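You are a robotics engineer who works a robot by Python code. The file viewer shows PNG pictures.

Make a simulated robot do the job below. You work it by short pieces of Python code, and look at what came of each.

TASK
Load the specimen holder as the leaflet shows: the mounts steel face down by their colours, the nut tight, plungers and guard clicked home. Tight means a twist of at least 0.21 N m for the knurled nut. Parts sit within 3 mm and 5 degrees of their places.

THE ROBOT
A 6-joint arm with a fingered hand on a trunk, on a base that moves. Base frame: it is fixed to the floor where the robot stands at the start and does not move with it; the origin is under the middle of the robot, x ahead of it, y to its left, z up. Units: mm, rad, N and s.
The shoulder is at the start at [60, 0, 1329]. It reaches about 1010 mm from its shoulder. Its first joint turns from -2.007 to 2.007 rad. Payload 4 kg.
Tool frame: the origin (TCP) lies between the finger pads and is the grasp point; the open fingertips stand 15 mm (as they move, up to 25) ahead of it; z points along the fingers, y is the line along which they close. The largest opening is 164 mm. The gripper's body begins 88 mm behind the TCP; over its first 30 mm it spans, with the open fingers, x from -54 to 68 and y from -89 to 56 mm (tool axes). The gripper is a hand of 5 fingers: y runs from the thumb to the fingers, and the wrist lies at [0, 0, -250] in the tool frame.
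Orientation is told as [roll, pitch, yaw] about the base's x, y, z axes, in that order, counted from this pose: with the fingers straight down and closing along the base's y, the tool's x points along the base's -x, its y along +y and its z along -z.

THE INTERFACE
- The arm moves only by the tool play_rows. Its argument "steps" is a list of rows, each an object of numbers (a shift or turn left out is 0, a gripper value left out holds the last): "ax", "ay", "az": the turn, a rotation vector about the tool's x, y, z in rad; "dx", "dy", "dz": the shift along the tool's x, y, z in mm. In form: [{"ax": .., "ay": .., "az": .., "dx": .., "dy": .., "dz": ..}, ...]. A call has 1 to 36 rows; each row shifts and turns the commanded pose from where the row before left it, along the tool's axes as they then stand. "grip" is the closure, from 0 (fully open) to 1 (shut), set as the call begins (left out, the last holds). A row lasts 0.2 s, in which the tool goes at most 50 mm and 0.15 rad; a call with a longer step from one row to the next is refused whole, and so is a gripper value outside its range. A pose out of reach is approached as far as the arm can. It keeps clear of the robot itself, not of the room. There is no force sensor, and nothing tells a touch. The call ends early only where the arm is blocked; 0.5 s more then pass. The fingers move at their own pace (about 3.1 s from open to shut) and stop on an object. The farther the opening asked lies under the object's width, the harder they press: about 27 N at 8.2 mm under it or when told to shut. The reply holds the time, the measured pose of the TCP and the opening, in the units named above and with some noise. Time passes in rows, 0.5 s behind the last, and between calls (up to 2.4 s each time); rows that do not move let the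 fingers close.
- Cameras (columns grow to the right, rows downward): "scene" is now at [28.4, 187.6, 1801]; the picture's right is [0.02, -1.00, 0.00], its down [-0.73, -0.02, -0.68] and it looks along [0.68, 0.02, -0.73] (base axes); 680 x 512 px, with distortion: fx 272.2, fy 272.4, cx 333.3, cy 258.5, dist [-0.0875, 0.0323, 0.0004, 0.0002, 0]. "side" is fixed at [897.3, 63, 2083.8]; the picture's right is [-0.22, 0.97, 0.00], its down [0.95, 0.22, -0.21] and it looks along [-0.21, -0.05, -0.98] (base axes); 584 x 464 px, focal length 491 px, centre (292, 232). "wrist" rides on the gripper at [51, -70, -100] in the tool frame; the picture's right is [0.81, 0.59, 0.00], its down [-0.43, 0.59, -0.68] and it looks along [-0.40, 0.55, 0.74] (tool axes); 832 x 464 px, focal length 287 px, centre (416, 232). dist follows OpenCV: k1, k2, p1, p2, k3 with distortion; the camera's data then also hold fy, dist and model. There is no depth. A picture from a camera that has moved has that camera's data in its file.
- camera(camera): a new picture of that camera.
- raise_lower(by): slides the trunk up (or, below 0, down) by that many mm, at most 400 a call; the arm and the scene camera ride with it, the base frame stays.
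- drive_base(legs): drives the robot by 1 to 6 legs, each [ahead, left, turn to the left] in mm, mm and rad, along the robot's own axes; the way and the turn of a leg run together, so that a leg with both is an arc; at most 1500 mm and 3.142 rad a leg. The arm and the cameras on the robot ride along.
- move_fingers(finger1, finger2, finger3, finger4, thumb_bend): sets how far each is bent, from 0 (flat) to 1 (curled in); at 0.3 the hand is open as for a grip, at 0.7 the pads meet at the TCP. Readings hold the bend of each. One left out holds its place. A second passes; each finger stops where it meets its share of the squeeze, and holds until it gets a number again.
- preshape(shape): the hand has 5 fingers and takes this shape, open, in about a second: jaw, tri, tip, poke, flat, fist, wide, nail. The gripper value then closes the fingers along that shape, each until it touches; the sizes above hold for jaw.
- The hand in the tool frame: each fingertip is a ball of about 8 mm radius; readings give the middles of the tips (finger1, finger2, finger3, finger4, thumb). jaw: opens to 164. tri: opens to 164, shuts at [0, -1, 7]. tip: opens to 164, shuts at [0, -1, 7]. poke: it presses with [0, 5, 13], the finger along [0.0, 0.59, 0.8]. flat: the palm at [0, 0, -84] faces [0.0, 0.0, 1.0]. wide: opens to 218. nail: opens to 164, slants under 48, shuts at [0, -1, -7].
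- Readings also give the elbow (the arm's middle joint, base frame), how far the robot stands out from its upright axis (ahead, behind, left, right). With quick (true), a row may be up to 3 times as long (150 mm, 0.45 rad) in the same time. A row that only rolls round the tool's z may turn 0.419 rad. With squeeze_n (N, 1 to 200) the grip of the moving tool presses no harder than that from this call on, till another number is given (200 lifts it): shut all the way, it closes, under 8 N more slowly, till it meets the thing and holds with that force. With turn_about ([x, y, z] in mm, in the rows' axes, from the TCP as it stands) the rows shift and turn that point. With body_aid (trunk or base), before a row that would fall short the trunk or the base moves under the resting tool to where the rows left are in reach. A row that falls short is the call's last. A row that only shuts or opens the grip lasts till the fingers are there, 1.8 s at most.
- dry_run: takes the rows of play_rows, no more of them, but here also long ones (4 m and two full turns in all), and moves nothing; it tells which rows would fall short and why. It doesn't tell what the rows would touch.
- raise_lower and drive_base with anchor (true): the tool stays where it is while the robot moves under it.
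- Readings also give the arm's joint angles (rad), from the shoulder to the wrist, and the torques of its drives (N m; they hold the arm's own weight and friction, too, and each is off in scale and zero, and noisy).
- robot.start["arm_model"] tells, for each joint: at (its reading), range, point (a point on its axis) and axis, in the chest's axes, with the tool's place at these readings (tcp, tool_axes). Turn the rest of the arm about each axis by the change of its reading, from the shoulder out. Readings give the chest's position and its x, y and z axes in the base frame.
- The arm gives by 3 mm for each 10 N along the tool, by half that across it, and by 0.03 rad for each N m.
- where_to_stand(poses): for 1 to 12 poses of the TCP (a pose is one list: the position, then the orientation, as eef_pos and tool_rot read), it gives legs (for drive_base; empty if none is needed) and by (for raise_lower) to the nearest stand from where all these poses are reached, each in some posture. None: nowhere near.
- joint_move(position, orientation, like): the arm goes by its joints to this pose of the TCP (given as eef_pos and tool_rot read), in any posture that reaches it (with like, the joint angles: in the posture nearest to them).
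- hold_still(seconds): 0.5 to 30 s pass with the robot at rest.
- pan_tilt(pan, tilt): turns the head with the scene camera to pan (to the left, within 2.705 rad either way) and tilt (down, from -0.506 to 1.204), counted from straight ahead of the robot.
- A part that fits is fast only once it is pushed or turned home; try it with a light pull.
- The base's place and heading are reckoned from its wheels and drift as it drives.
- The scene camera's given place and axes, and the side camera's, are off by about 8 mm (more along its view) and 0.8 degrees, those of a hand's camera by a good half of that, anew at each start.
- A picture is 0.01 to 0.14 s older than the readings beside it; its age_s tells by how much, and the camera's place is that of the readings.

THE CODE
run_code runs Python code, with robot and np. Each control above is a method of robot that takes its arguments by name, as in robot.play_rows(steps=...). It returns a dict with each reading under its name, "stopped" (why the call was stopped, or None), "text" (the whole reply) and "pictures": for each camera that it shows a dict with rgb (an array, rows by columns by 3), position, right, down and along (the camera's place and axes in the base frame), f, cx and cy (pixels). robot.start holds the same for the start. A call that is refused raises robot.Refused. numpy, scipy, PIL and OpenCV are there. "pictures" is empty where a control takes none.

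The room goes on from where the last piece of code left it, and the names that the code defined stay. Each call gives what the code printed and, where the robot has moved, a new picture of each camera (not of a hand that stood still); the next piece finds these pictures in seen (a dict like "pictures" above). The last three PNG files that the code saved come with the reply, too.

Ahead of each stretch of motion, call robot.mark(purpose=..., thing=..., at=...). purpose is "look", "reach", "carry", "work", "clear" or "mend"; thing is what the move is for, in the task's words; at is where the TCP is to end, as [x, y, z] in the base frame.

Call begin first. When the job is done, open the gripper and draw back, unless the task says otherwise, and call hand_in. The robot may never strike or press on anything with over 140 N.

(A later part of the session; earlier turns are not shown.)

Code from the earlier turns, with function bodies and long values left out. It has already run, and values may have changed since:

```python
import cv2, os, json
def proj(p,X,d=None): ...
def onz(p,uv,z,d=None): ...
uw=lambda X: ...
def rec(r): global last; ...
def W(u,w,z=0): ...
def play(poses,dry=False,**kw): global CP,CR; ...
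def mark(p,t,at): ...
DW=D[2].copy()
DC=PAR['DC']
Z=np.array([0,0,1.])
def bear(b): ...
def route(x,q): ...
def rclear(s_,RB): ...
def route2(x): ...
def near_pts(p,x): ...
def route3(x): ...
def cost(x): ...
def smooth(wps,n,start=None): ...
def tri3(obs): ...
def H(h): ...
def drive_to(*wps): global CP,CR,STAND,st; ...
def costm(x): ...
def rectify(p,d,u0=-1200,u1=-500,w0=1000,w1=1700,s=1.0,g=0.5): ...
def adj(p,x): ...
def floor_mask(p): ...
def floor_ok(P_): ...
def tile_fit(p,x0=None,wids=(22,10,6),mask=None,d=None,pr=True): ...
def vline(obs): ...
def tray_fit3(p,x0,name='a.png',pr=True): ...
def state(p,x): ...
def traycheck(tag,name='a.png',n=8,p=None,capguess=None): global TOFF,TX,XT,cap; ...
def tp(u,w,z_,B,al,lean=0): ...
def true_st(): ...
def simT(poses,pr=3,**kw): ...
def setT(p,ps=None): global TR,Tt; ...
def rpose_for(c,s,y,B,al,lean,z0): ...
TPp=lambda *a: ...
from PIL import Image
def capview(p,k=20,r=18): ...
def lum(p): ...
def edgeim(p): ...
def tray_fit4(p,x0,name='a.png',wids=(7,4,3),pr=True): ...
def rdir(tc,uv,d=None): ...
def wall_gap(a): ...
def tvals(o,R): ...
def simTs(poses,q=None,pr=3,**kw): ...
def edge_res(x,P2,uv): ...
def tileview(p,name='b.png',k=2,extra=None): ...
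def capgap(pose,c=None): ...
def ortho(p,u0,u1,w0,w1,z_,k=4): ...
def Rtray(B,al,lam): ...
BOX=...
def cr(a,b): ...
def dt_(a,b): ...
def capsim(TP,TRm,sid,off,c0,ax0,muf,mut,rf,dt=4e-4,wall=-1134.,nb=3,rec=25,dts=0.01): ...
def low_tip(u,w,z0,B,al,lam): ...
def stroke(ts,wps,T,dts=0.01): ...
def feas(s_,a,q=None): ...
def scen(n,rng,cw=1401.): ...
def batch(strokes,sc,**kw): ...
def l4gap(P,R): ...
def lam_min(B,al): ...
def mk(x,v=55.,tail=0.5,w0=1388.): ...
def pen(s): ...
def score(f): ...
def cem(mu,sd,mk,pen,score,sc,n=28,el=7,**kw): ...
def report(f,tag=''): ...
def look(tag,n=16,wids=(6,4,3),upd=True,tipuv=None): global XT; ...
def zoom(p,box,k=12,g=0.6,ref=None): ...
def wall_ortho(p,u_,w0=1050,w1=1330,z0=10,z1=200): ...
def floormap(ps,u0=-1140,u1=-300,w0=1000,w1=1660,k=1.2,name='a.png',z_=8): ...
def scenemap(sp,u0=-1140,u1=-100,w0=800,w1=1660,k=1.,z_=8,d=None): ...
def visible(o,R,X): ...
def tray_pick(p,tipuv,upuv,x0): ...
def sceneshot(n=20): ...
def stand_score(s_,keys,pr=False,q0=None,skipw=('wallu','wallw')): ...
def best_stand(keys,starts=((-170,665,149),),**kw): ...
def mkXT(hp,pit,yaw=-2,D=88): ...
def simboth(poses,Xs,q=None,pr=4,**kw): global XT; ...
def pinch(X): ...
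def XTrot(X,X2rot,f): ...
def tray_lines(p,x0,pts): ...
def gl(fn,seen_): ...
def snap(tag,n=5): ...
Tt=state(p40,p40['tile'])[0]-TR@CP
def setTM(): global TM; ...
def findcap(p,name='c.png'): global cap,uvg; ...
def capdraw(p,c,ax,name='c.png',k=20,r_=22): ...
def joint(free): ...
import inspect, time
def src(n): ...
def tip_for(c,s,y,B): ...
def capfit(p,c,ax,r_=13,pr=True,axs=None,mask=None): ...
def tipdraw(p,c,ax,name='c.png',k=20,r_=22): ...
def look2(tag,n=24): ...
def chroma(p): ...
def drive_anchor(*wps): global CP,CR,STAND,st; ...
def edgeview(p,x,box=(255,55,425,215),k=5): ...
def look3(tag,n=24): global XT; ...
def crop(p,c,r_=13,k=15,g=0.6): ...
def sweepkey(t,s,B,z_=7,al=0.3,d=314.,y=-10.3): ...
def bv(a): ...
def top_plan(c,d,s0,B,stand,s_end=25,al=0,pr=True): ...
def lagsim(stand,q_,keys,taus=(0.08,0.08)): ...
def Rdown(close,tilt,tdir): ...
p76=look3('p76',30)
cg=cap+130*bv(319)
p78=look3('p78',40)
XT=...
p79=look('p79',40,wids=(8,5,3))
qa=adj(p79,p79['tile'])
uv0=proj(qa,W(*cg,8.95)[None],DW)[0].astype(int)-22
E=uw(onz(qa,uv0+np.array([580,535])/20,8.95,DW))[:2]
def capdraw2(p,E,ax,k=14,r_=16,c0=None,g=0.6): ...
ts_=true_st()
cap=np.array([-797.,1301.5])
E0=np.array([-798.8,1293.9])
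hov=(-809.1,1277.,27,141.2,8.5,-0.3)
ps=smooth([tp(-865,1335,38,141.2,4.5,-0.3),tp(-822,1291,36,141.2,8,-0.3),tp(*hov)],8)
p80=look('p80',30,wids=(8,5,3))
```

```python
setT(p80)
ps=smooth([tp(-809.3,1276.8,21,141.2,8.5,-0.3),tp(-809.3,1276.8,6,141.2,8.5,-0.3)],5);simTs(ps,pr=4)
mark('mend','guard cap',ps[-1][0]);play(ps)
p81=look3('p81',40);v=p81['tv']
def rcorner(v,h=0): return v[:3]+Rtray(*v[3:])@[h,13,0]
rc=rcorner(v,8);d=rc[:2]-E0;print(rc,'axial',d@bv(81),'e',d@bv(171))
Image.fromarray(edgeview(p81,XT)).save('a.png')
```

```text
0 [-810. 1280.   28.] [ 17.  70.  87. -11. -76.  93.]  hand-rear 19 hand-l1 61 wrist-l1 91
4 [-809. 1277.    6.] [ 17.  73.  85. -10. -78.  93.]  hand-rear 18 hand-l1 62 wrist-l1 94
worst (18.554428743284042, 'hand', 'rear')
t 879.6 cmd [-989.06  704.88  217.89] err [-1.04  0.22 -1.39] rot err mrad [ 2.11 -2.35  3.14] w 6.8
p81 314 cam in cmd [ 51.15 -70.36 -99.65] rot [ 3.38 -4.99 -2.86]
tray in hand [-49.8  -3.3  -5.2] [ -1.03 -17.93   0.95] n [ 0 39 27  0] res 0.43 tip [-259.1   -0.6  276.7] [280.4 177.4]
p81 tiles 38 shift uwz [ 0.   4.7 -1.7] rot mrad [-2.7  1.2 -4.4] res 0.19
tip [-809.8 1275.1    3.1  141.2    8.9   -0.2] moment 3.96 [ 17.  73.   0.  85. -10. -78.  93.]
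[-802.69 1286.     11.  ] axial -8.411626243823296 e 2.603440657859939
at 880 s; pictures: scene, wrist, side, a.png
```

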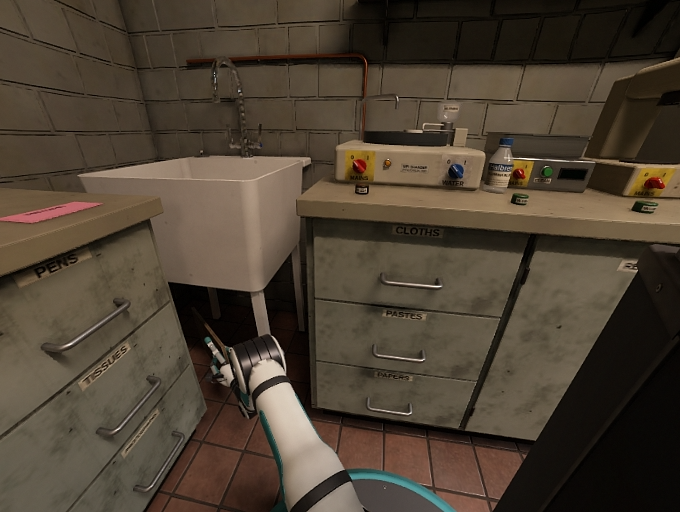

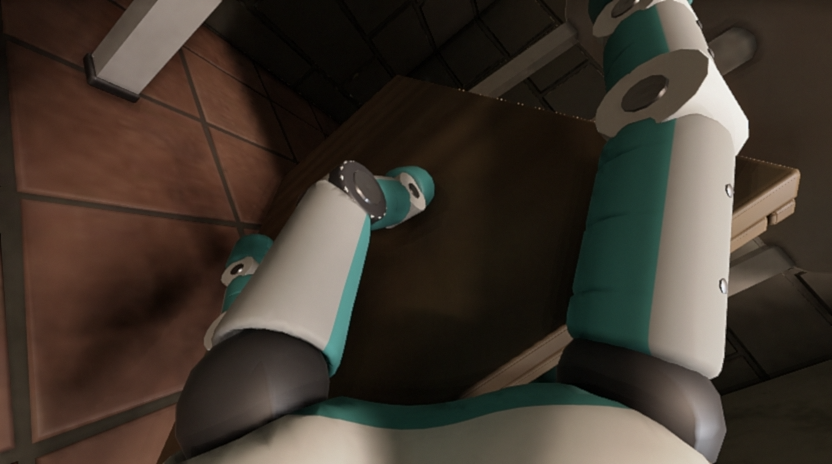

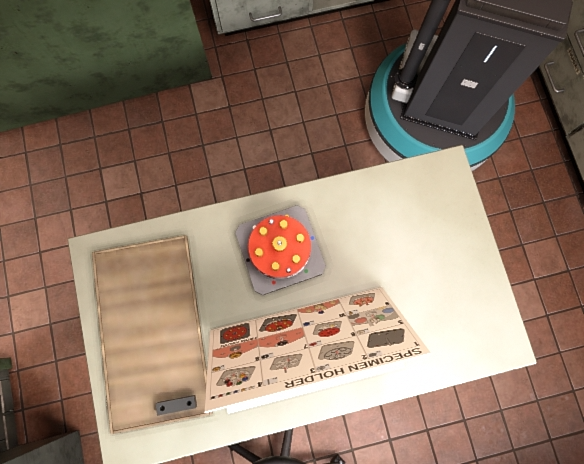

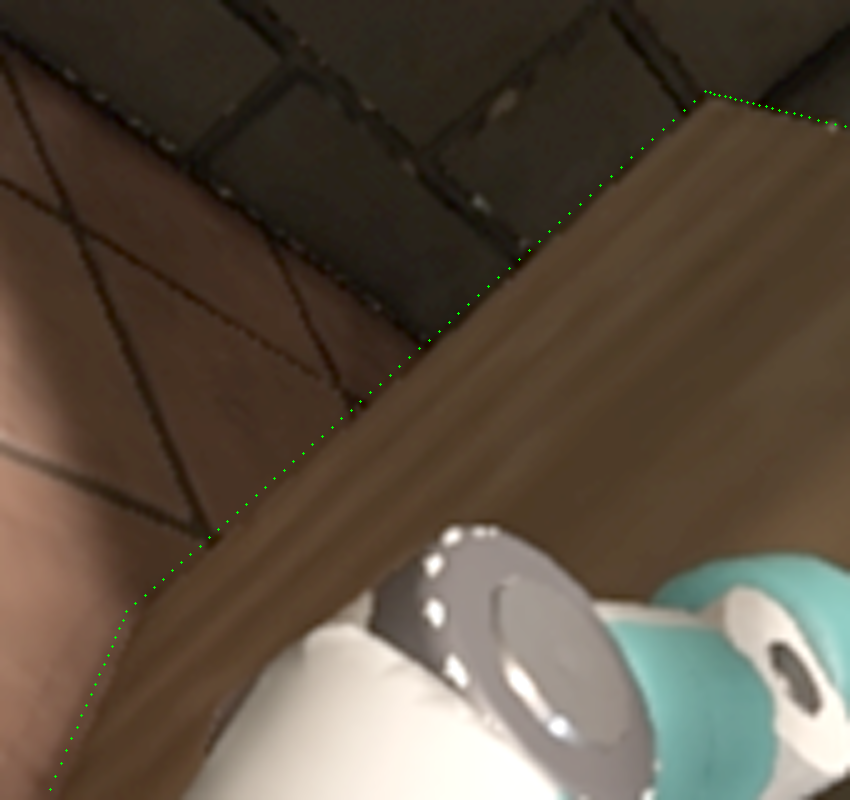

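```python
setT(p81);v=p81['tv'];P_=rcorner(v)[:2];keys=[]
steps=[(81,2,141.2),(81,3,141.2),(84,3,141.2)]+[(88-0.8*3.2*(i+0.5),3.2,141.2-max(0,i-2)*0.5) for i in range(12)]+[(56,1.5,136.6)]
for i,(d_,l_,B) in enumerate(steps):
    P_=P_+l_*bv(d_);keys.append((*(P_-13*bv(B-90)),min(4.3+i,6)+0.08*i,B,v[4],v[5]))
ps=[tp(*k) for k in keys];simTs(ps,pr=3)
mark('mend','guard cap',ps[-1][0]);play(ps)
p82=look3('p82',20);v=p82['tv'];print(rcorner(v))
sp=sceneshot(50);setT(p82);a=sp['rgb'][280:380,170:270];a=np.ascontiguousarray(cv2.resize(np.clip((a/50)**0.6*200,0,255).astype(np.uint8),None,fx=10,fy=10,interpolation=cv2.INTER_CUBIC))
uv=(proj(sp,((W(*(rcorner(v)[:2]+7.5*bv(47)),9)-Tt)@TR)[None],DC)[0]-[170,280])*10;cv2.circle(a,(int(uv[0]),int(uv[1])),40,(0,255,0),1);Image.fromarray(a).save('b.png')
```

```text
0 [-810. 1277.    4.] [ 17.  73.  85. -10. -77.  93.]  hand-rear 18 hand-l1 62 wrist-l1 93
3 [-809. 1286.    6.] [ 18.  73.  84. -11. -76.  93.]  hand-rear 25 hand-l1 57 wrist-l1 84
6 [-807. 1296.    6.] [ 18.  74.  83. -11. -76.  93.]  hand-rear 30 hand-l1 54 wrist-l1 78
9 [-805. 1305.    7.] [ 17.  74.  82.  -9. -75.  93.]  hand-rear 29 hand-l1 58 wrist-l1 80
12 [-801. 1314.    7.] [ 17.  74.  81.  -7. -74.  92.]  hand-rear 29 hand-l1 61 wrist-l1 82
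15 [-797. 1321.    7.] [ 17.  74.  81.  -5. -74.  91.]  hand-rear 29 hand-l1 62 wrist-l1 83
worst (18.50782536930567, 'hand', 'rear')
t 883.3 cmd [-1004.84   726.99   222.13] err [ 0.64  0.61 -1.53] rot err mrad [ 3.46 -0.87  2.87] w 7.1
p82 315 cam in cmd [  51.46  -68.29 -101.66] rot [ 4.9  -2.92 -3.84]
tray in hand [-50.   -3.2  -5.3] [ -1.07 -18.38   0.98] n [ 0 37 26  0] res 0.39 tip [-261.5   -0.4  275. ] [279.1 178.9]
p82 tiles 41 shift uwz [-1.3  4.  -1.8] rot mrad [-2.9  1.  -5.4] res 0.19
tip [-794.9 1320.2    5.2  136.6    9.3   -0.2] moment 3.8 [ 17.  74.   0.  81.  -6. -74.  91.]
[-785.95 1329.64    5.27]
at 883 s; pictures: scene, wrist, side, b.png
```

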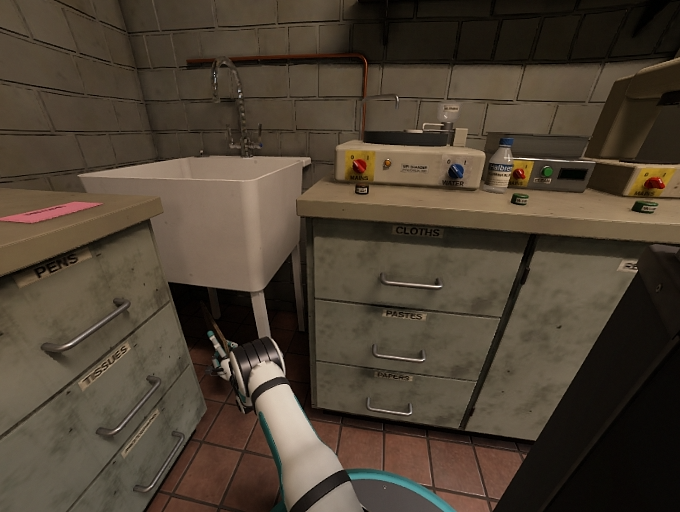

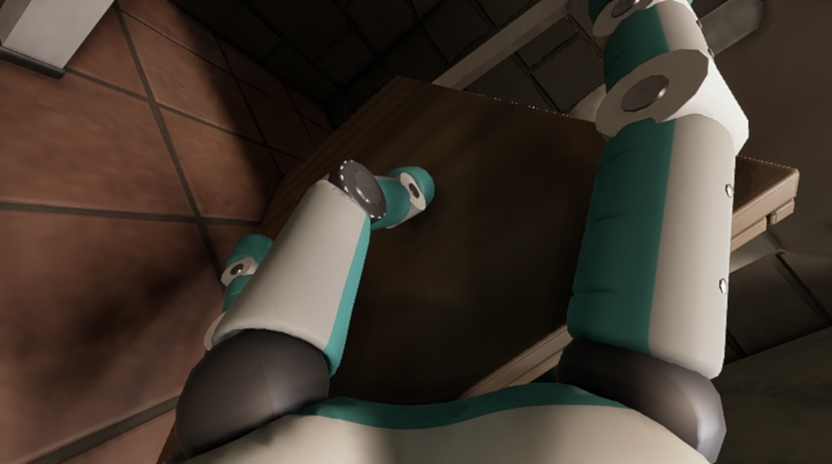

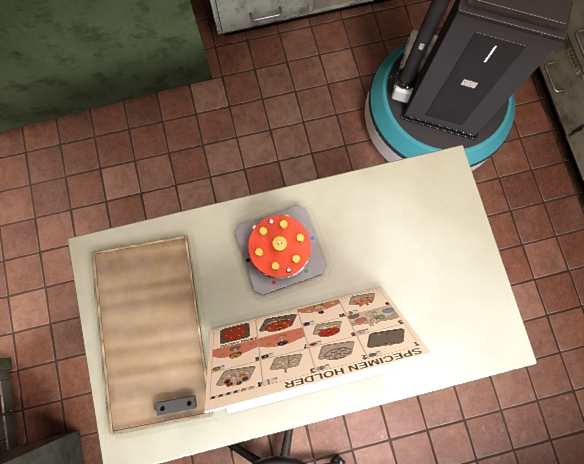

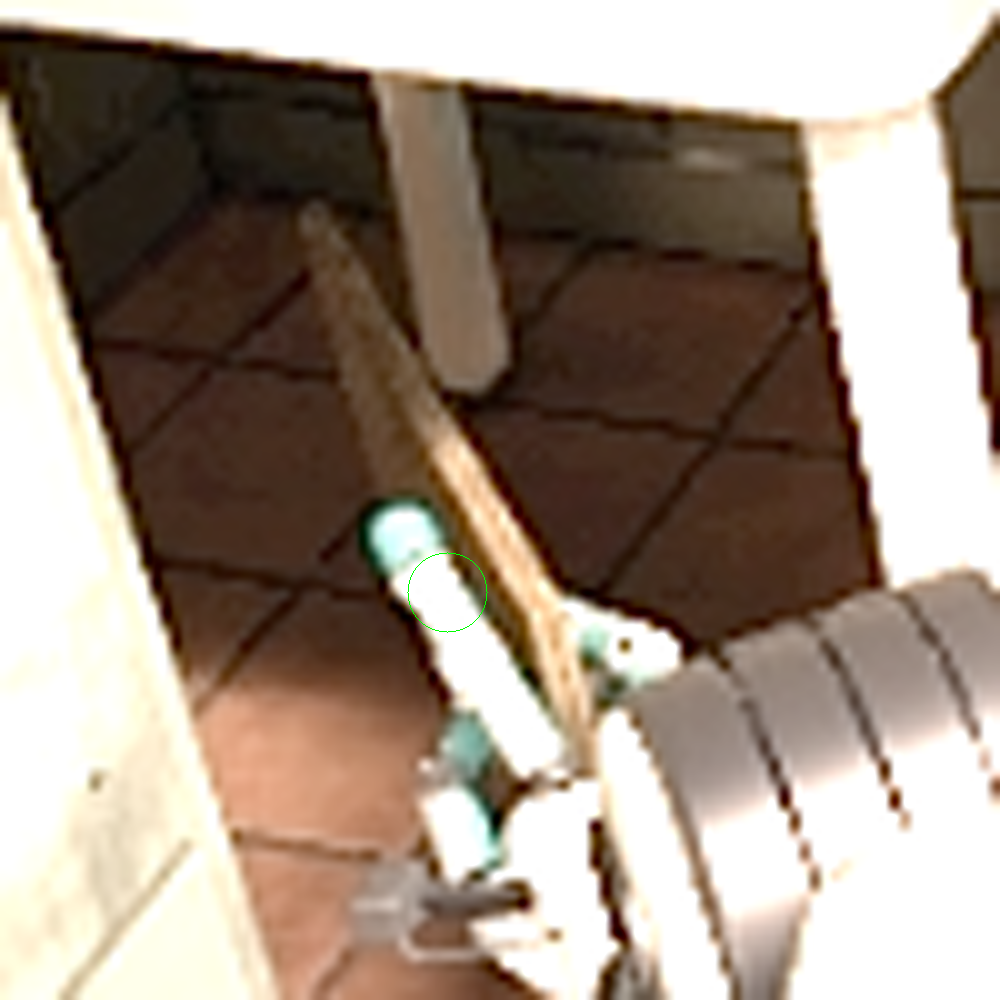

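```python
cg=rcorner(v)[:2]+7.5*bv(47)+3*bv(317);print(cg)
k1=(*(v[:2]-3*bv(47)),13,136.6,9,-0.2);k2=(*(v[:2]-1*bv(47)+6*bv(137)),34,136.6,7.5,-0.2);k3=(*tip_for(cg,55,1,136.8),46,136.8,2,-0.2)
ps=smooth([tp(*k) for k in (k1,k2,k3)],8);simTs(ps,pr=1)
mark('mend','guard cap',ps[-1][0]);play(ps)
p83=look('p83',40,wids=(8,5,3));findcap(p83,'c.png');tileview(p83)
```

```text
[-778.64 1333.08]
0 [-796. 1319.    9.] [ 16.  74.  81.  -5. -74.  91.]  hand-rear 28 hand-l1 63 wrist-l1 85
1 [-798. 1319.   20.] [ 16.  73.  82.  -5. -75.  91.]  hand-rear 26 hand-l1 63 wrist-l1 86
2 [-800. 1324.   34.] [ 16.  73.  82.  -5. -76.  91.]  hand-rear 28 hand-l1 62 wrist-l1 83
3 [-804. 1332.   42.] [ 17.  74.  80.  -6. -77.  91.]  hand-rear 32 hand-l1 59 wrist-l1 78
4 [-809. 1344.   48.] [ 17.  76.  77.  -6. -77.  92.]  hand-rear 40 hand-l1 53 wrist-l1 68
5 [-814. 1357.   49.] [ 18.  79.  72.  -7. -77.  92.]  hand-l1 47 hand-rear 49 wrist-l1 57
6 [-818. 1366.   47.] [ 18.  82.  69.  -7. -77.  92.]  hand-l1 42 wrist-l1 49 hand-rear 57
7 [-819. 1370.   46.] [ 18.  83.  67.  -7. -76.  92.]  hand-l1 39 wrist-l1 45 hand-rear 60
worst (26.95791327737919, 'hand', 'rear')
t 885.4 cmd [-1025.08   754.57   221.42] err [-2.22 -0.67 -1.12] rot err mrad [-2.91 -6.22 -2.42] w 7.1
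p83 316 cam in cmd [ 50.93 -70.74 -99.49] rot [ 0.36 -8.15 -0.14]
tray in hand [-49.9  -2.9  -6.9] [ -1.45 -18.52   0.3 ] n [ 6 40 25 27] res 0.19 tip [-262.1    3.9  272.7] [280.7 181.8]
p83 tiles 45 shift uwz [ 0.7  3.4 -1.4] rot mrad [-2.9  1.9 -4.5] res 0.3
tip [-815.4 1370.5   42.9  136.2    2.4   -0.5] lowest 42.9 moment 3.95 [ 18.  82.   0.  67.  -7. -76.  92.] [  0.9 -35.2   1.  -12.5   0.3  -3.8   0. ]
blue 13.1 (np.int64(253), np.int64(198))
cap [-796.2 1333.9] [251.  200.7] l,y,s [-35.4 -13.5  37.8]
at 885 s; pictures: scene, wrist, side, a.png, c.png, b.png
```

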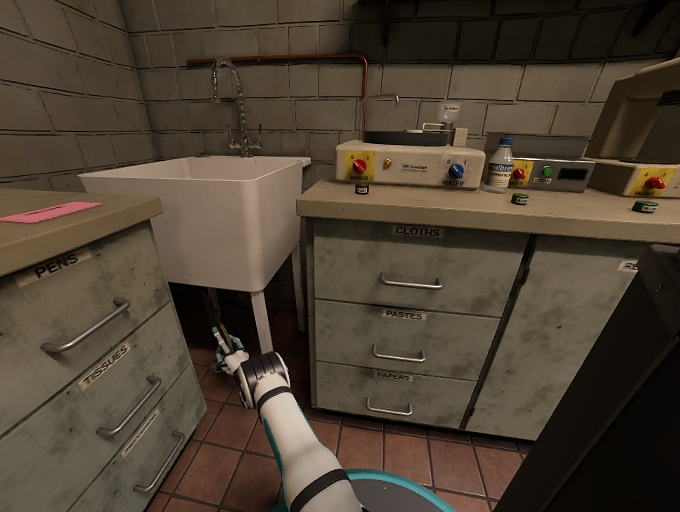

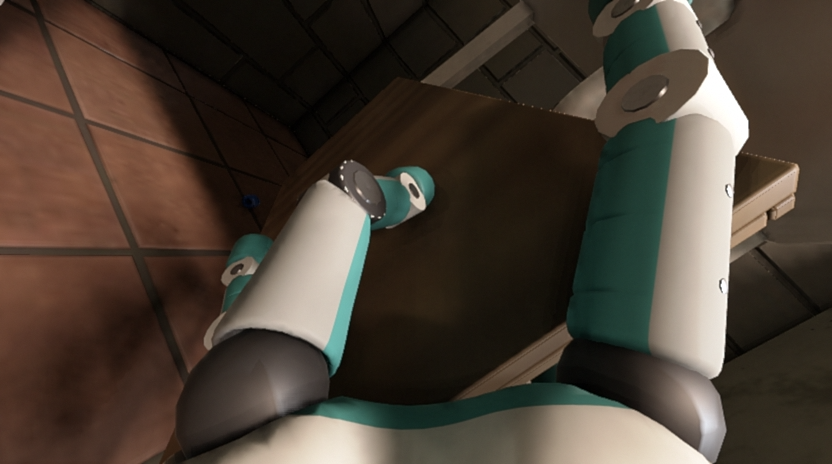

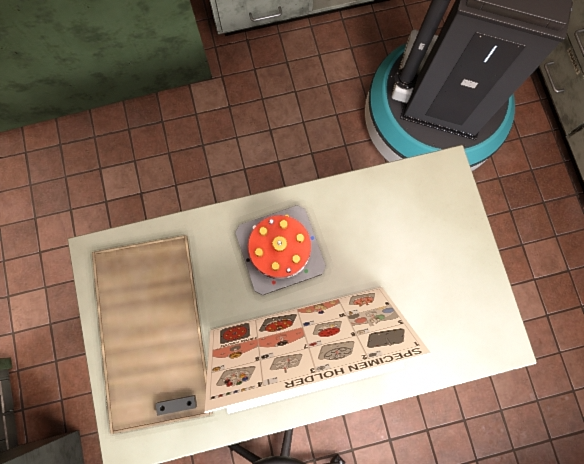

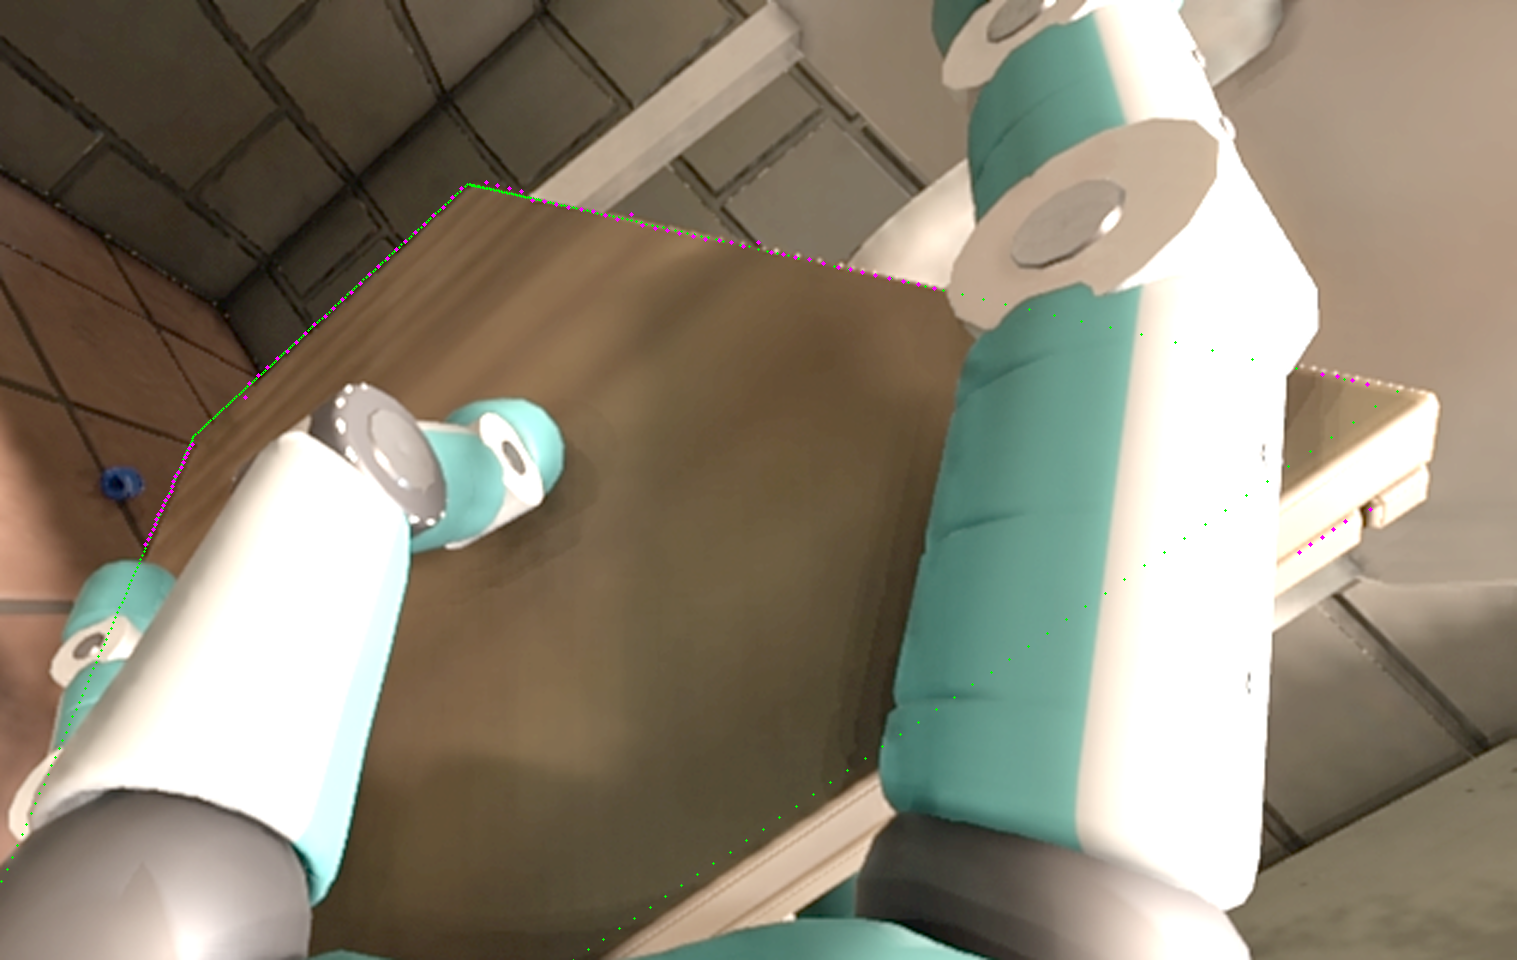

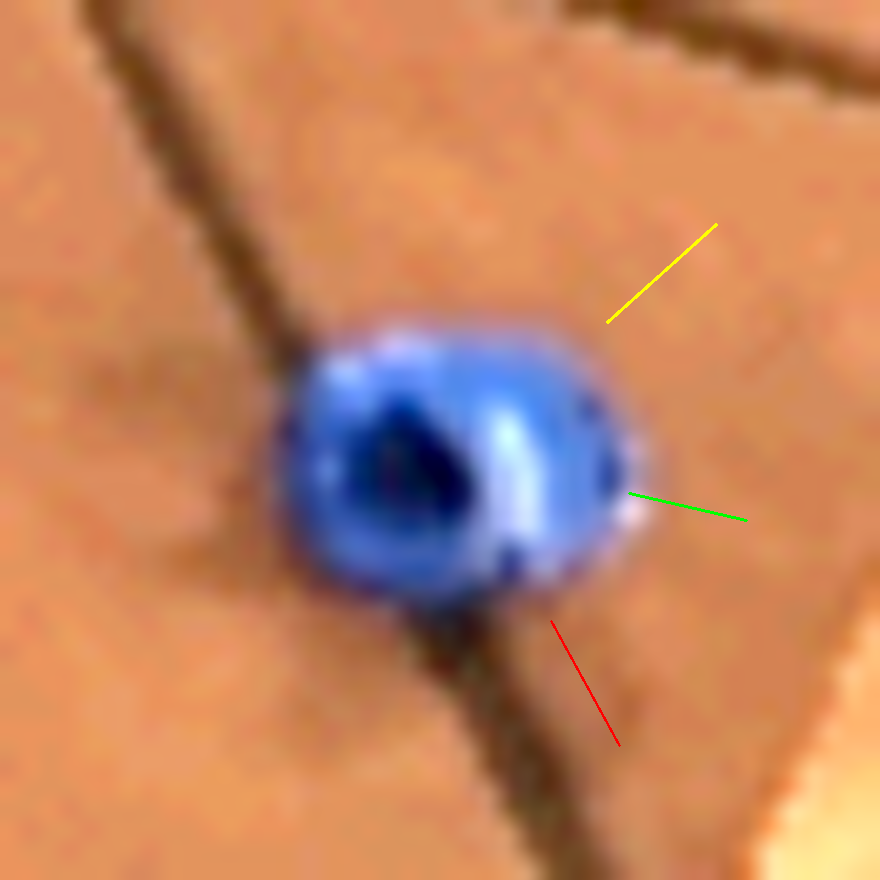

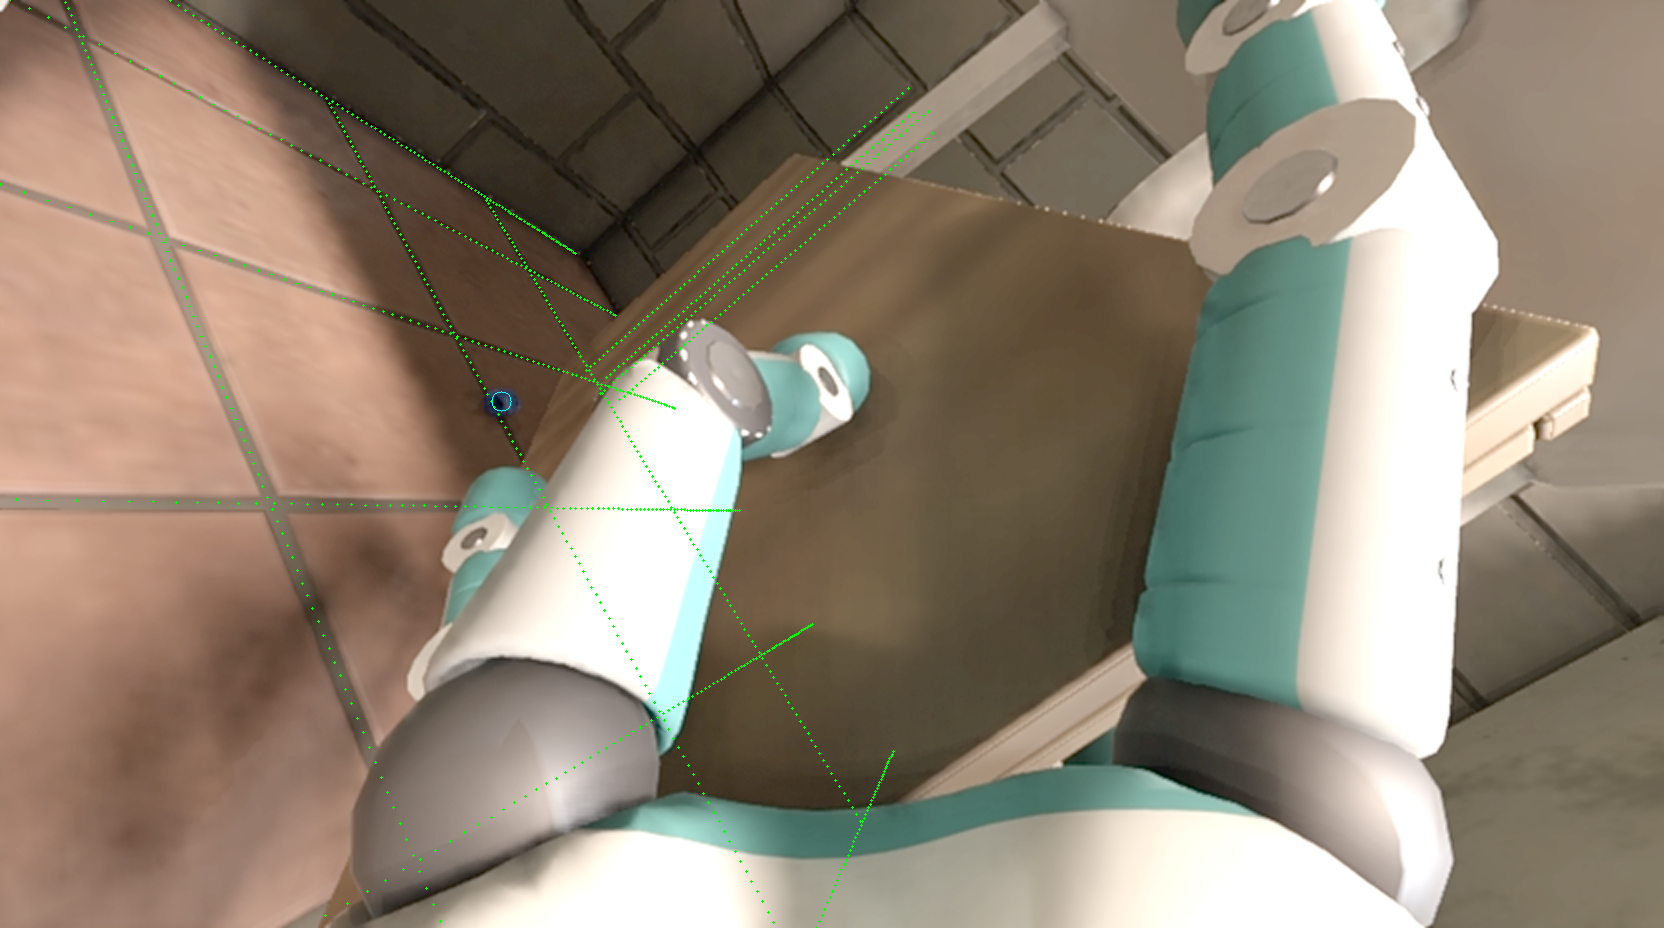

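```python
qa=adj(p83,p83['tile']);uv0=p83['capuv'].astype(int)-22
E=uw(onz(qa,uv0+np.array([408,468])/20,8.95,DW))[:2];print('open end',E)
Image.fromarray(np.hstack([capdraw2(p83,E,ax,k=16,r_=13) for ax in (95,102,109,116)])).save('c.png')
c_,ax_=capfit(p83,(-795,1334),0,axs=list(range(90,130,3)))
def pokesim(dirs,ds,e0,phi0,rho2,k):
    e=e0;phi=phi0;x=np.zeros(2);s=0
    for d in dirs:
        for j in range(10):
            h=ds/10;ax=h*np.cos(np.radians(d-phi));lat=h*np.sin(np.radians(d-phi));w=ax*e/(rho2+e*e)
            u=lat-7.45*w;e+=u*(1-k);x+=ax*bv(phi)+u*k*bv(phi+90);phi-=np.degrees(w);s+=h
            if abs(e)>8.9: return 'off@%.0f phi%.0f'%(s,phi)
            if phi<48: return 'FLUSH@%.0f'%s
    return 'end phi%.0f e%.0f'%(phi,e)
for name,dirs in (('a',[3]*7+list(3-2*np.arange(1,15))),('b',[5]*5+list(5-2.4*np.arange(1,17))),('c',[0]*6+list(-1.6*np.arange(1,16)))):
    print(name)
    for rho2 in (130,220,350):
        print(' ',rho2,[pokesim(106+np.array(dirs),2,e0,106+dp,rho2,k) for e0,dp,k in ((3,5,.3),(3,-5,.3),(5.5,0,0),(5.5,0,.5),(5.5,5,.3),(7.5,-5,.3))])
```

```text
open end [-793.62 1328.24]
90:7.8 93:7.4 96:6.9 99:6.4 102:5.9 105:5.4 108:5.1 111:4.8 114:4.8 117:5.0 120:5.4 123:6.2 126:7.1 129:8.2
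best (np.float64(4.75), 114, array([-795.4, 1334.1]))
a
  130 ['end phi60 e4', 'FLUSH@34', 'off@25 phi60', 'FLUSH@32', 'FLUSH@35', 'off@15 phi69']
  220 ['end phi85 e2', 'end phi55 e8', 'off@30 phi67', 'end phi50 e9', 'end phi59 e7', 'off@15 phi78']
  350 ['end phi97 e-0', 'end phi71 e6', 'end phi66 e9', 'end phi69 e7', 'end phi78 e5', 'off@15 phi85']
b
  130 ['end phi63 e3', 'FLUSH@34', 'off@26 phi56', 'FLUSH@31', 'FLUSH@34', 'off@15 phi69']
  220 ['end phi89 e-0', 'end phi55 e6', 'off@35 phi58', 'end phi50 e8', 'end phi60 e6', 'off@15 phi79']
  350 ['end phi99 e-2', 'end phi73 e4', 'end phi67 e6', 'end phi69 e6', 'end phi80 e3', 'off@14 phi86']
c
  130 ['end phi72 e2', 'FLUSH@36', 'off@29 phi54', 'FLUSH@32', 'FLUSH@36', 'off@18 phi63']
  220 ['end phi94 e-0', 'end phi59 e7', 'off@37 phi58', 'end phi53 e8', 'end phi63 e6', 'off@19 phi73']
  350 ['end phi102 e-2', 'end phi75 e5', 'end phi71 e7', 'end phi71 e6', 'end phi83 e3', 'off@20 phi80']
at 885 s; pictures: c.png
```

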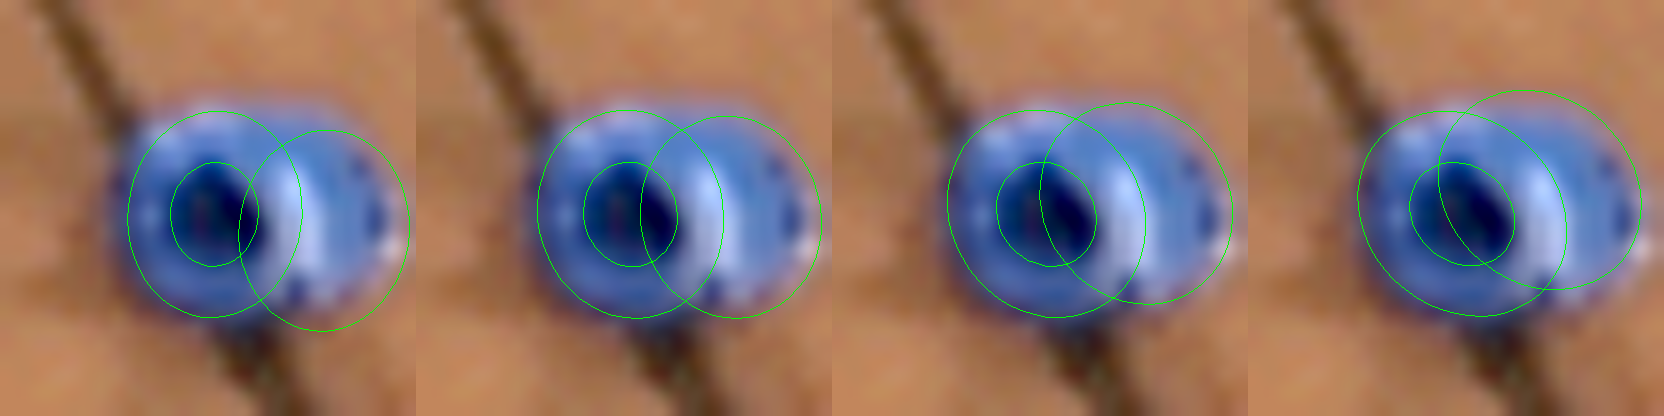

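```python
print(BOX)
cap=np.array([-795.6,1334.6]);rng=np.random.default_rng(1)
def hoe(al,ddir,y0,L=90,v_=45,B=137,zt=4):
    s0=(17.9-zt)/np.tan(np.radians(al))+16;t0=tip_for(cap,s0,y0,B);t1=t0+L*bv(ddir);T=L/v_
    return stroke([0,0.15*T,0.85*T,T],[(*t0,zt,B,al,0),(*(t0+0.1*(t1-t0)),zt,B,al,0),(*(t0+0.9*(t1-t0)),zt,B,al,0),(*t1,zt,B,al,0)],T+0.5)
mus=[(.17,.17),(.25,.25),(.4,.2),(.6,.2),(.9,.2)];n=len(mus)
sc=(np.zeros((n,3)),np.tile(cap,(n,1)),np.full(n,108.),np.array([m[0] for m in mus]),np.array([m[1] for m in mus]),np.full(n,0.15))
cases=[(al,dd,y0) for al in (22,32) for dd in (305,317) for y0 in (-1,3,7)]
t0=time.time();o=batch([hoe(*c) for c in cases],sc);print(time.time()-t0)
for c,r in zip(cases,o[-1]):
    print(c,' | '.join('%4.0f %4.0f ax%4.0f/%3.0f v%3.0f'%((x[:2]-cap)@bv(317),(x[:2]-cap)@bv(47),x[3],x[4],x[5]) for x in r))
```

```text
[[[  0.   0.   0.]
  [229.   8. 417.]]

 [[  0.   0.   0.]
  [229.  13.   5.]]

 [[  0.   0.   0.]
  [  5.  13. 417.]]

 [[ 36.   8.  56.]
  [190.  24.  82.]]

 [[ 36.   8. 135.]
  [190.  24. 161.]]]
3.7467851638793945
(22, 305, -1)   78  -15 ax  65/  0 v  0 |   76  -18 ax  79/ -0 v  0 |   82    9 ax 106/ -0 v  1 |   76   -3 ax 121/  0 v  0 |   76   -2 ax 122/  0 v  0
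(22, 305, 3)   78  -15 ax  65/  0 v  0 |   76  -18 ax  79/ -0 v  0 |   82   69 ax 104/  0 v  0 |   65   72 ax 116/ -0 v  0 |   63   72 ax 117/  0 v  0
(22, 305, 7)   75  -13 ax  65/  0 v  0 |   70   -8 ax  87/ -0 v  0 |   41   48 ax 106/  0 v  0 |   38   52 ax 110/  0 v  0 |   37   52 ax 110/  0 v  0
(22, 317, -1)   23   -8 ax  69/ -0 v  0 |   37   -6 ax  50/  0 v  0 |   37   -6 ax  49/  0 v  0 |   38   -6 ax  49/  0 v  0 |   39   -6 ax  49/ -0 v  0
(22, 317, 3)   79   -2 ax  49/ -0 v  0 |   77   -7 ax  59/ -0 v  0 |   79   -0 ax  98/ -0 v  0 |   79    1 ax 109/ -0 v  0 |   79    1 ax 109/ -0 v  0
(22, 317, 7)   79   -2 ax  49/ -0 v  0 |   76   -6 ax  56/ -0 v  0 |   96   86 ax 103/  0 v  5 |   88   89 ax 108/  0 v  4 |   88   89 ax 108/ -0 v  4
(32, 305, -1)   78  -10 ax 147/  0 v  0 |   78  -10 ax 143/  0 v  0 |   78  -12 ax 130/  0 v  0 |   78  -10 ax 125/  0 v  0 |   78   -8 ax 141/  0 v  0
(32, 305, 3)   78  -10 ax 146/  0 v  0 |   78  -10 ax 143/  0 v  0 |   78  -11 ax 132/  0 v  0 |   76    1 ax 127/  0 v  0 |   75   -4 ax 155/  0 v  0
(32, 305, 7)   69   -4 ax 170/ -0 v  0 |   73   -6 ax 175/  0 v  0 |   58    5 ax 127/  0 v  0 |   39   33 ax 117/  0 v  0 |   33   32 ax 127/  0 v  0
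(32, 317, -1)   25   -7 ax  61/  0 v  0 |   36   -6 ax  49/ -0 v  0 |   33   -5 ax  48/ -0 v  0 |   26   -5 ax  47/ -0 v  0 |   26   -5 ax  47/  0 v  0
(32, 317, 3)   78   -6 ax  93/  0 v  0 |   78   -7 ax  99/  0 v  0 |   80   -4 ax 109/  0 v  0 |   80   -1 ax 124/  0 v  0 |   80    0 ax 130/  0 v  0
(32, 317, 7)   80   -4 ax  95/  0 v  0 |   80   -4 ax 102/  0 v  0 |   80   -3 ax 110/  0 v  0 |   80   -1 ax 124/  0 v  0 |   80    3 ax 134/  0 v  0
at 885 s; pictures: none, as the robot has not moved
```

```python
setT(p83,[p80,p81,p82,p83]);ts_=true_st();qn=np.array(last['joint angles']);print(np.round(ts_,1))
for al in (24,28,32):
  for B in (138,140):
    s0=(17.9-4)/np.tan(np.radians(al))+18;t0=tip_for(cap,s0,3,B)
    keys=[(*(t0+a*bv(B+180)),4,B,al,0) for a in (0,50,100,150,200)]
    print(al,B);stand_score(ts_,keys,True)
```

```text
[ 43.5 501.1 149.2 471.8]
24 138
[-834. 1365.    4.  138.   24.    0.] [ 18.  72.  58. -14. -35. 100.] e0 wrist-l1 37 tray-pipe 43 hand-pipe 45
[-797. 1332.    4.  138.   24.    0.] [ 18.  64.  74. -12. -43.  98.] e0 wrist-l1 30 hand-l1 40 fore-l1 46
[-760. 1298.    4.  138.   24.    0.] [ 19.  58.  87. -12. -50.  97.] e0 hand-l1 41 wrist-l1 51 tray-pipe 61
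[-723. 1265.    4.  138.   24.    0.] [ 19.  53.  98. -12. -57.  96.] e0 hand-l1 34 hand-rear 45 tray-pipe 77
[-686. 1231.    4.  138.   24.    0.] [ 20.  49. 108. -12. -62.  95.] e0 hand-l1 28 hand-rear 58 tray-l1 78
24 140
[-835. 1364.    4.  140.   24.    0.] [ 19.  72.  57. -19. -36. 105.] e0 wrist-l1 23 fore-l1 33 tray-pipe 37
[-797. 1332.    4.  140.   24.    0.] [ 20.  65.  73. -17. -44. 102.] e0 wrist-l1 13 hand-l1 25 fore-l1 29
[-759. 1300.    4.  140.   24.    0.] [ 20.  59.  86. -17. -50. 100.] e0 hand-l1 25 wrist-l1 36 fore-l1 52
[-720. 1268.    4.  140.   24.    0.] [ 22.  54.  97. -17. -57.  98.] e0 hand-l1 20 hand-rear 61 tray-l1 61
[-682. 1235.    4.  140.   24.    0.] [ 23.  50. 107. -17. -62.  97.] e0 hand-l1 11 tray-l1 61 hand-rear 74
28 138
[-830. 1362.    4.  138.   28.    0.] [ 17.  71.  54. -17. -27. 104.] e0 hand-pipe 28 tray-pipe 42 wrist-l1 46
[-793. 1328.    4.  138.   28.    0.] [ 18.  63.  71. -14. -35. 100.] e0 wrist-l1 29 tray-pipe 43 fore-l1 45
[-756. 1295.    4.  138.   28.    0.] [ 18.  56.  85. -13. -42.  98.] e0 hand-l1 38 wrist-l1 41 tray-pipe 52
[-719. 1262.    4.  138.   28.    0.] [ 19.  51.  96. -12. -48.  97.] e0 hand-l1 40 hand-rear 50 tray-pipe 67
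[-682. 1228.    4.  138.   28.    0.] [ 20.  46. 107. -12. -54.  96.] e0 hand-l1 27 hand-rear 49 tray-l1 78
28 140
[-831. 1361.    4.  140.   28.    0.] [ 19.  72.  53. -24. -27. 110.] e0 hand-pipe 21 wrist-l1 34 fore-l1 35
[-793. 1329.    4.  140.   28.    0.] [ 19.  63.  70. -20. -35. 105.] e0 wrist-l1 13 fore-l1 29 hand-l1 32
[-755. 1296.    4.  140.   28.    0.] [ 20.  56.  84. -18. -42. 102.] e0 hand-l1 21 wrist-l1 25 fore-l1 41
[-716. 1264.    4.  140.   28.    0.] [ 21.  51.  96. -18. -48. 100.] e0 hand-l1 24 wrist-l1 57 tray-pipe 63
[-678. 1232.    4.  140.   28.    0.] [ 22.  46. 106. -18. -54.  99.] e0 hand-l1 10 tray-l1 61 hand-rear 66
32 138
[-828. 1359.    4.  138.   32.    0.] [ 17.  72.  47. -26. -17. 113.] e0 hand-pipe 13 tray-pipe 42 tray-l4 46
[-790. 1326.    4.  138.   32.    0.] [ 18.  62.  66. -18. -26. 105.] e0 wrist-l1 33 tray-pipe 42 hand-pipe 47
[-753. 1292.    4.  138.   32.    0.] [ 18.  55.  81. -15. -33. 101.] e0 wrist-l1 33 hand-l1 38 tray-pipe 44
[-716. 1259.    4.  138.   32.    0.] [ 19.  49.  93. -14. -39.  99.] e0 hand-l1 41 tray-pipe 58 wrist-l1 58
[-679. 1225.    4.  138.   32.    0.] [ 20.  44. 104. -14. -45.  98.] e0 hand-l1 30 hand-rear 45 tray-l1 78
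32 140
[-828. 1358.    4.  140.   32.    0.] [ 18.  73.  46. -36. -18. 122.] e0 hand-pipe 7 tray-pipe 36 fore-l1 37
[-790. 1326.    4.  140.   32.    0.] [ 19.  63.  65. -25. -27. 110.] e0 wrist-l1 18 fore-l1 31 tray-pipe 36
[-752. 1294.    4.  140.   32.    0.] [ 20.  55.  80. -22. -33. 106.] e0 wrist-l1 16 hand-l1 21 fore-l1 32
[-713. 1262.    4.  140.   32.    0.] [ 21.  49.  92. -20. -39. 103.] e0 hand-l1 24 wrist-l1 43 tray-pipe 53
[-675. 1230.    4.  140.   32.    0.] [ 22.  44. 103. -20. -45. 101.] e0 hand-l1 14 tray-l1 61 hand-rear 61
at 885 s; pictures: none, as the robot has not moved
```

```python
v=p83['tv'];B=137.3;t0=tip_for(cap,43,3,B);print(t0)
k1=(*(t0+[1,3]),33,136.8,11,-0.3);k2=(*(t0+[0,0.5]),19,137.2,21,0);k3=(*t0,9,B,28,0)
ps=smooth([tp(*k) for k in (k1,k2,k3)],10);simTs(ps,pr=1)
for p_,R_ in ps: 
    v_=tvals(TR@p_+Tt,TR@R_);print((Rtray(*v_[3:]).T@(np.r_[cap+7*bv(108),17.9]-v_[:3])).round(0),end=' ')
play(ps,dry=True)
```

```text
[-829.24 1361.56]
0 [-817. 1370.   42.] [ 18.  82.  67.  -7. -75.  93.]  hand-l1 41 wrist-l1 47 hand-rear 59
1 [-820. 1369.   41.] [ 18.  80.  68.  -7. -73.  93.]  hand-l1 41 wrist-l1 45 fore-l1 61
2 [-824. 1367.   38.] [ 18.  78.  69.  -7. -68.  93.]  hand-l1 43 wrist-l1 43 fore-l1 59
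3 [-828. 1365.   33.] [ 17.  75.  70.  -7. -62.  94.]  wrist-l1 41 hand-l1 45 fore-l1 57
4 [-830. 1363.   28.] [ 17.  72.  69.  -8. -55.  95.]  wrist-l1 39 hand-l1 48 fore-l1 55
5 [-829. 1362.   22.] [ 17.  70.  67.  -9. -47.  96.]  wrist-l1 36 tray-pipe 48 fore-l1 52
6 [-829. 1362.   17.] [ 17.  69.  63. -11. -39.  98.]  wrist-l1 38 tray-pipe 44 fore-l1 52
7 [-829. 1362.   13.] [ 17.  69.  59. -12. -32. 100.]  hand-pipe 41 wrist-l1 43 tray-pipe 44
8 [-829. 1362.   10.] [ 17.  70.  56. -14. -28. 102.]  hand-pipe 33 tray-pipe 44 wrist-l1 48
9 [-829. 1362.    9.] [ 17.  70.  55. -15. -26. 102.]  hand-pipe 30 tray-pipe 44 tray-l4 48
worst (30.308193965732663, 'hand', 'pipe')
[-26.  -8.  32.] [-25.  -5.  33.] [-24.  -1.  34.] [-22.   4.  35.] [-19.   6.  34.] [-16.   6.  34.] [-13.   6.  35.] [-11.   6.  36.] [-10.   6.  36.] [-9.  6. 37.] 10 every row is in reach
at 885 s; pictures: scene, wrist, side
```

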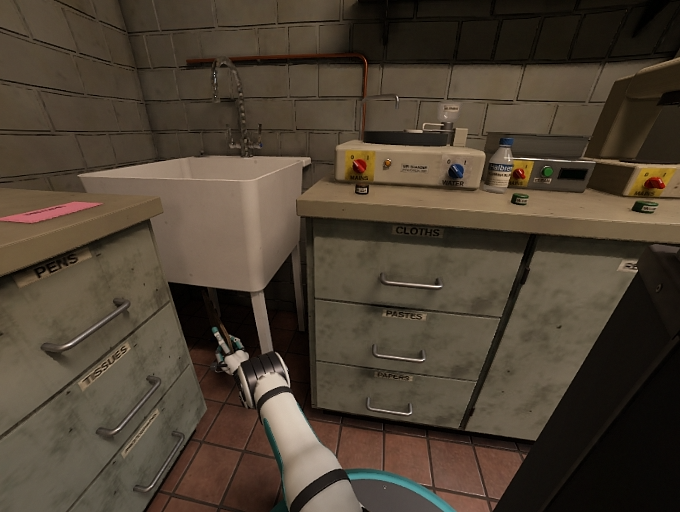

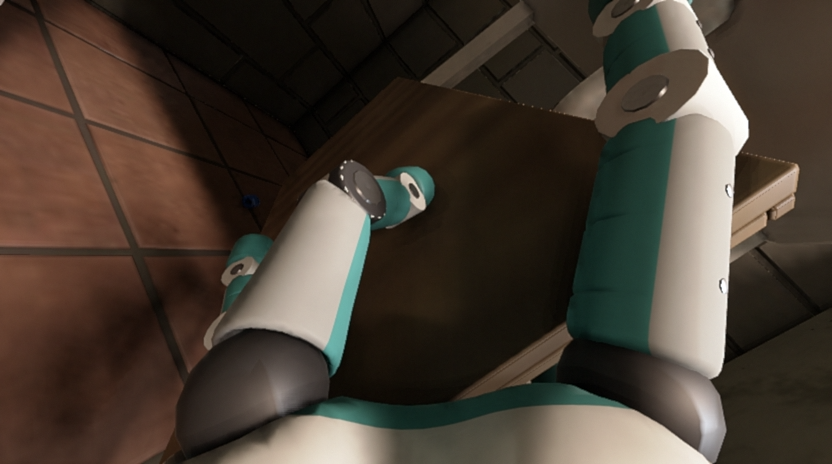

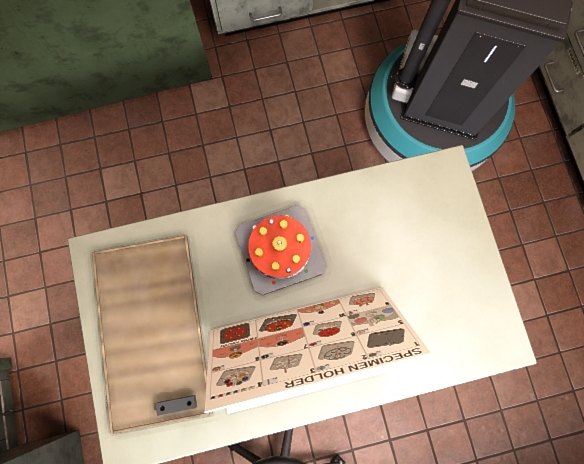

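```python
import inspect, time
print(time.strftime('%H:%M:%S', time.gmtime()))
print(len(ps))
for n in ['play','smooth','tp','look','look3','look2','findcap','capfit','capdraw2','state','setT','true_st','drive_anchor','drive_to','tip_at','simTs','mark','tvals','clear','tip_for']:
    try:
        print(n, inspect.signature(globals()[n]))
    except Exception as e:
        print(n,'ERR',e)
print(cap)
print(state())
```

```text
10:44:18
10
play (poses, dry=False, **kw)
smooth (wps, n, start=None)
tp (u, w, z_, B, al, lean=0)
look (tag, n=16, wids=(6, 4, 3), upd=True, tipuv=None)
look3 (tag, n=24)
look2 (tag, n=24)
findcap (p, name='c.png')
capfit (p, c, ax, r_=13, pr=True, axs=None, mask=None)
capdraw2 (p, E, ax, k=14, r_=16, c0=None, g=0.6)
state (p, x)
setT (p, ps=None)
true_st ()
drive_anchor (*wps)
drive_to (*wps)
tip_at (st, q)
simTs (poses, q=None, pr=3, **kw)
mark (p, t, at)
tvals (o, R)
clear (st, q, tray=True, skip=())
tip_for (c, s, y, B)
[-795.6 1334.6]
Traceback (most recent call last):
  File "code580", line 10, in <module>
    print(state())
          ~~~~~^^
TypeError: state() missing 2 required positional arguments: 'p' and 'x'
at 885 s; pictures: none, as the robot has not moved
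```

```python
print([np.round(tvals(TR@p_+Tt,TR@R_),1) for p_,R_ in ps[::3]])
mark('mend','guard cap',ps[-1][0])
r=play(ps)
p84=look3('p84');findcap(p84)
Image.fromarray(np.ascontiguousarray(zoom(p84,(0,0,832,464),1.5,0.75))).save('a.png')
```

```text
[array([-816.6, 1370.2,   42.3,  136.3,    2.8,   -0.7]), array([-828.1, 1364.7,   33.2,  136.8,   10.8,   -0.3]), array([-829.2, 1361.8,   16.6,  137.2,   22.7,    0. ]), array([-829.2, 1361.6,    9. ,  137.3,   28. ,    0. ])]
t 887.8 cmd [-1136.16   777.63   316.78] err [-0.44  0.37  0.02] rot err mrad [ 2.69  4.12 -1.51] w 7.0
p84 317 cam in cmd [  49.92  -70.94 -100.96] rot [-1.05  2.33 -2.72]
tray in hand [-50.3  -2.8  -7. ] [ -1.67 -17.99  -0.43] n [ 0 38 25  0] res 0.67 tip [-259.8    7.3  274.5] [284.  181.9]
p84 tiles 43 shift uwz [ 1.8  4.1 -0.9] rot mrad [-1.4  1.7 -5.6] res 0.28
tip [-827.8 1367.5   15.6  136.7   27.    -0.9] moment 3.73 [ 17.  69.   0.  56. -14. -27. 102.]
blue 22.8 (np.int64(262), np.int64(199))
cap [-797.2 1334.3] [265.2 201.2] l,y,s [-26.3  -3.6  37.1]
at 888 s; pictures: scene, wrist, side, c.png, a.png
```

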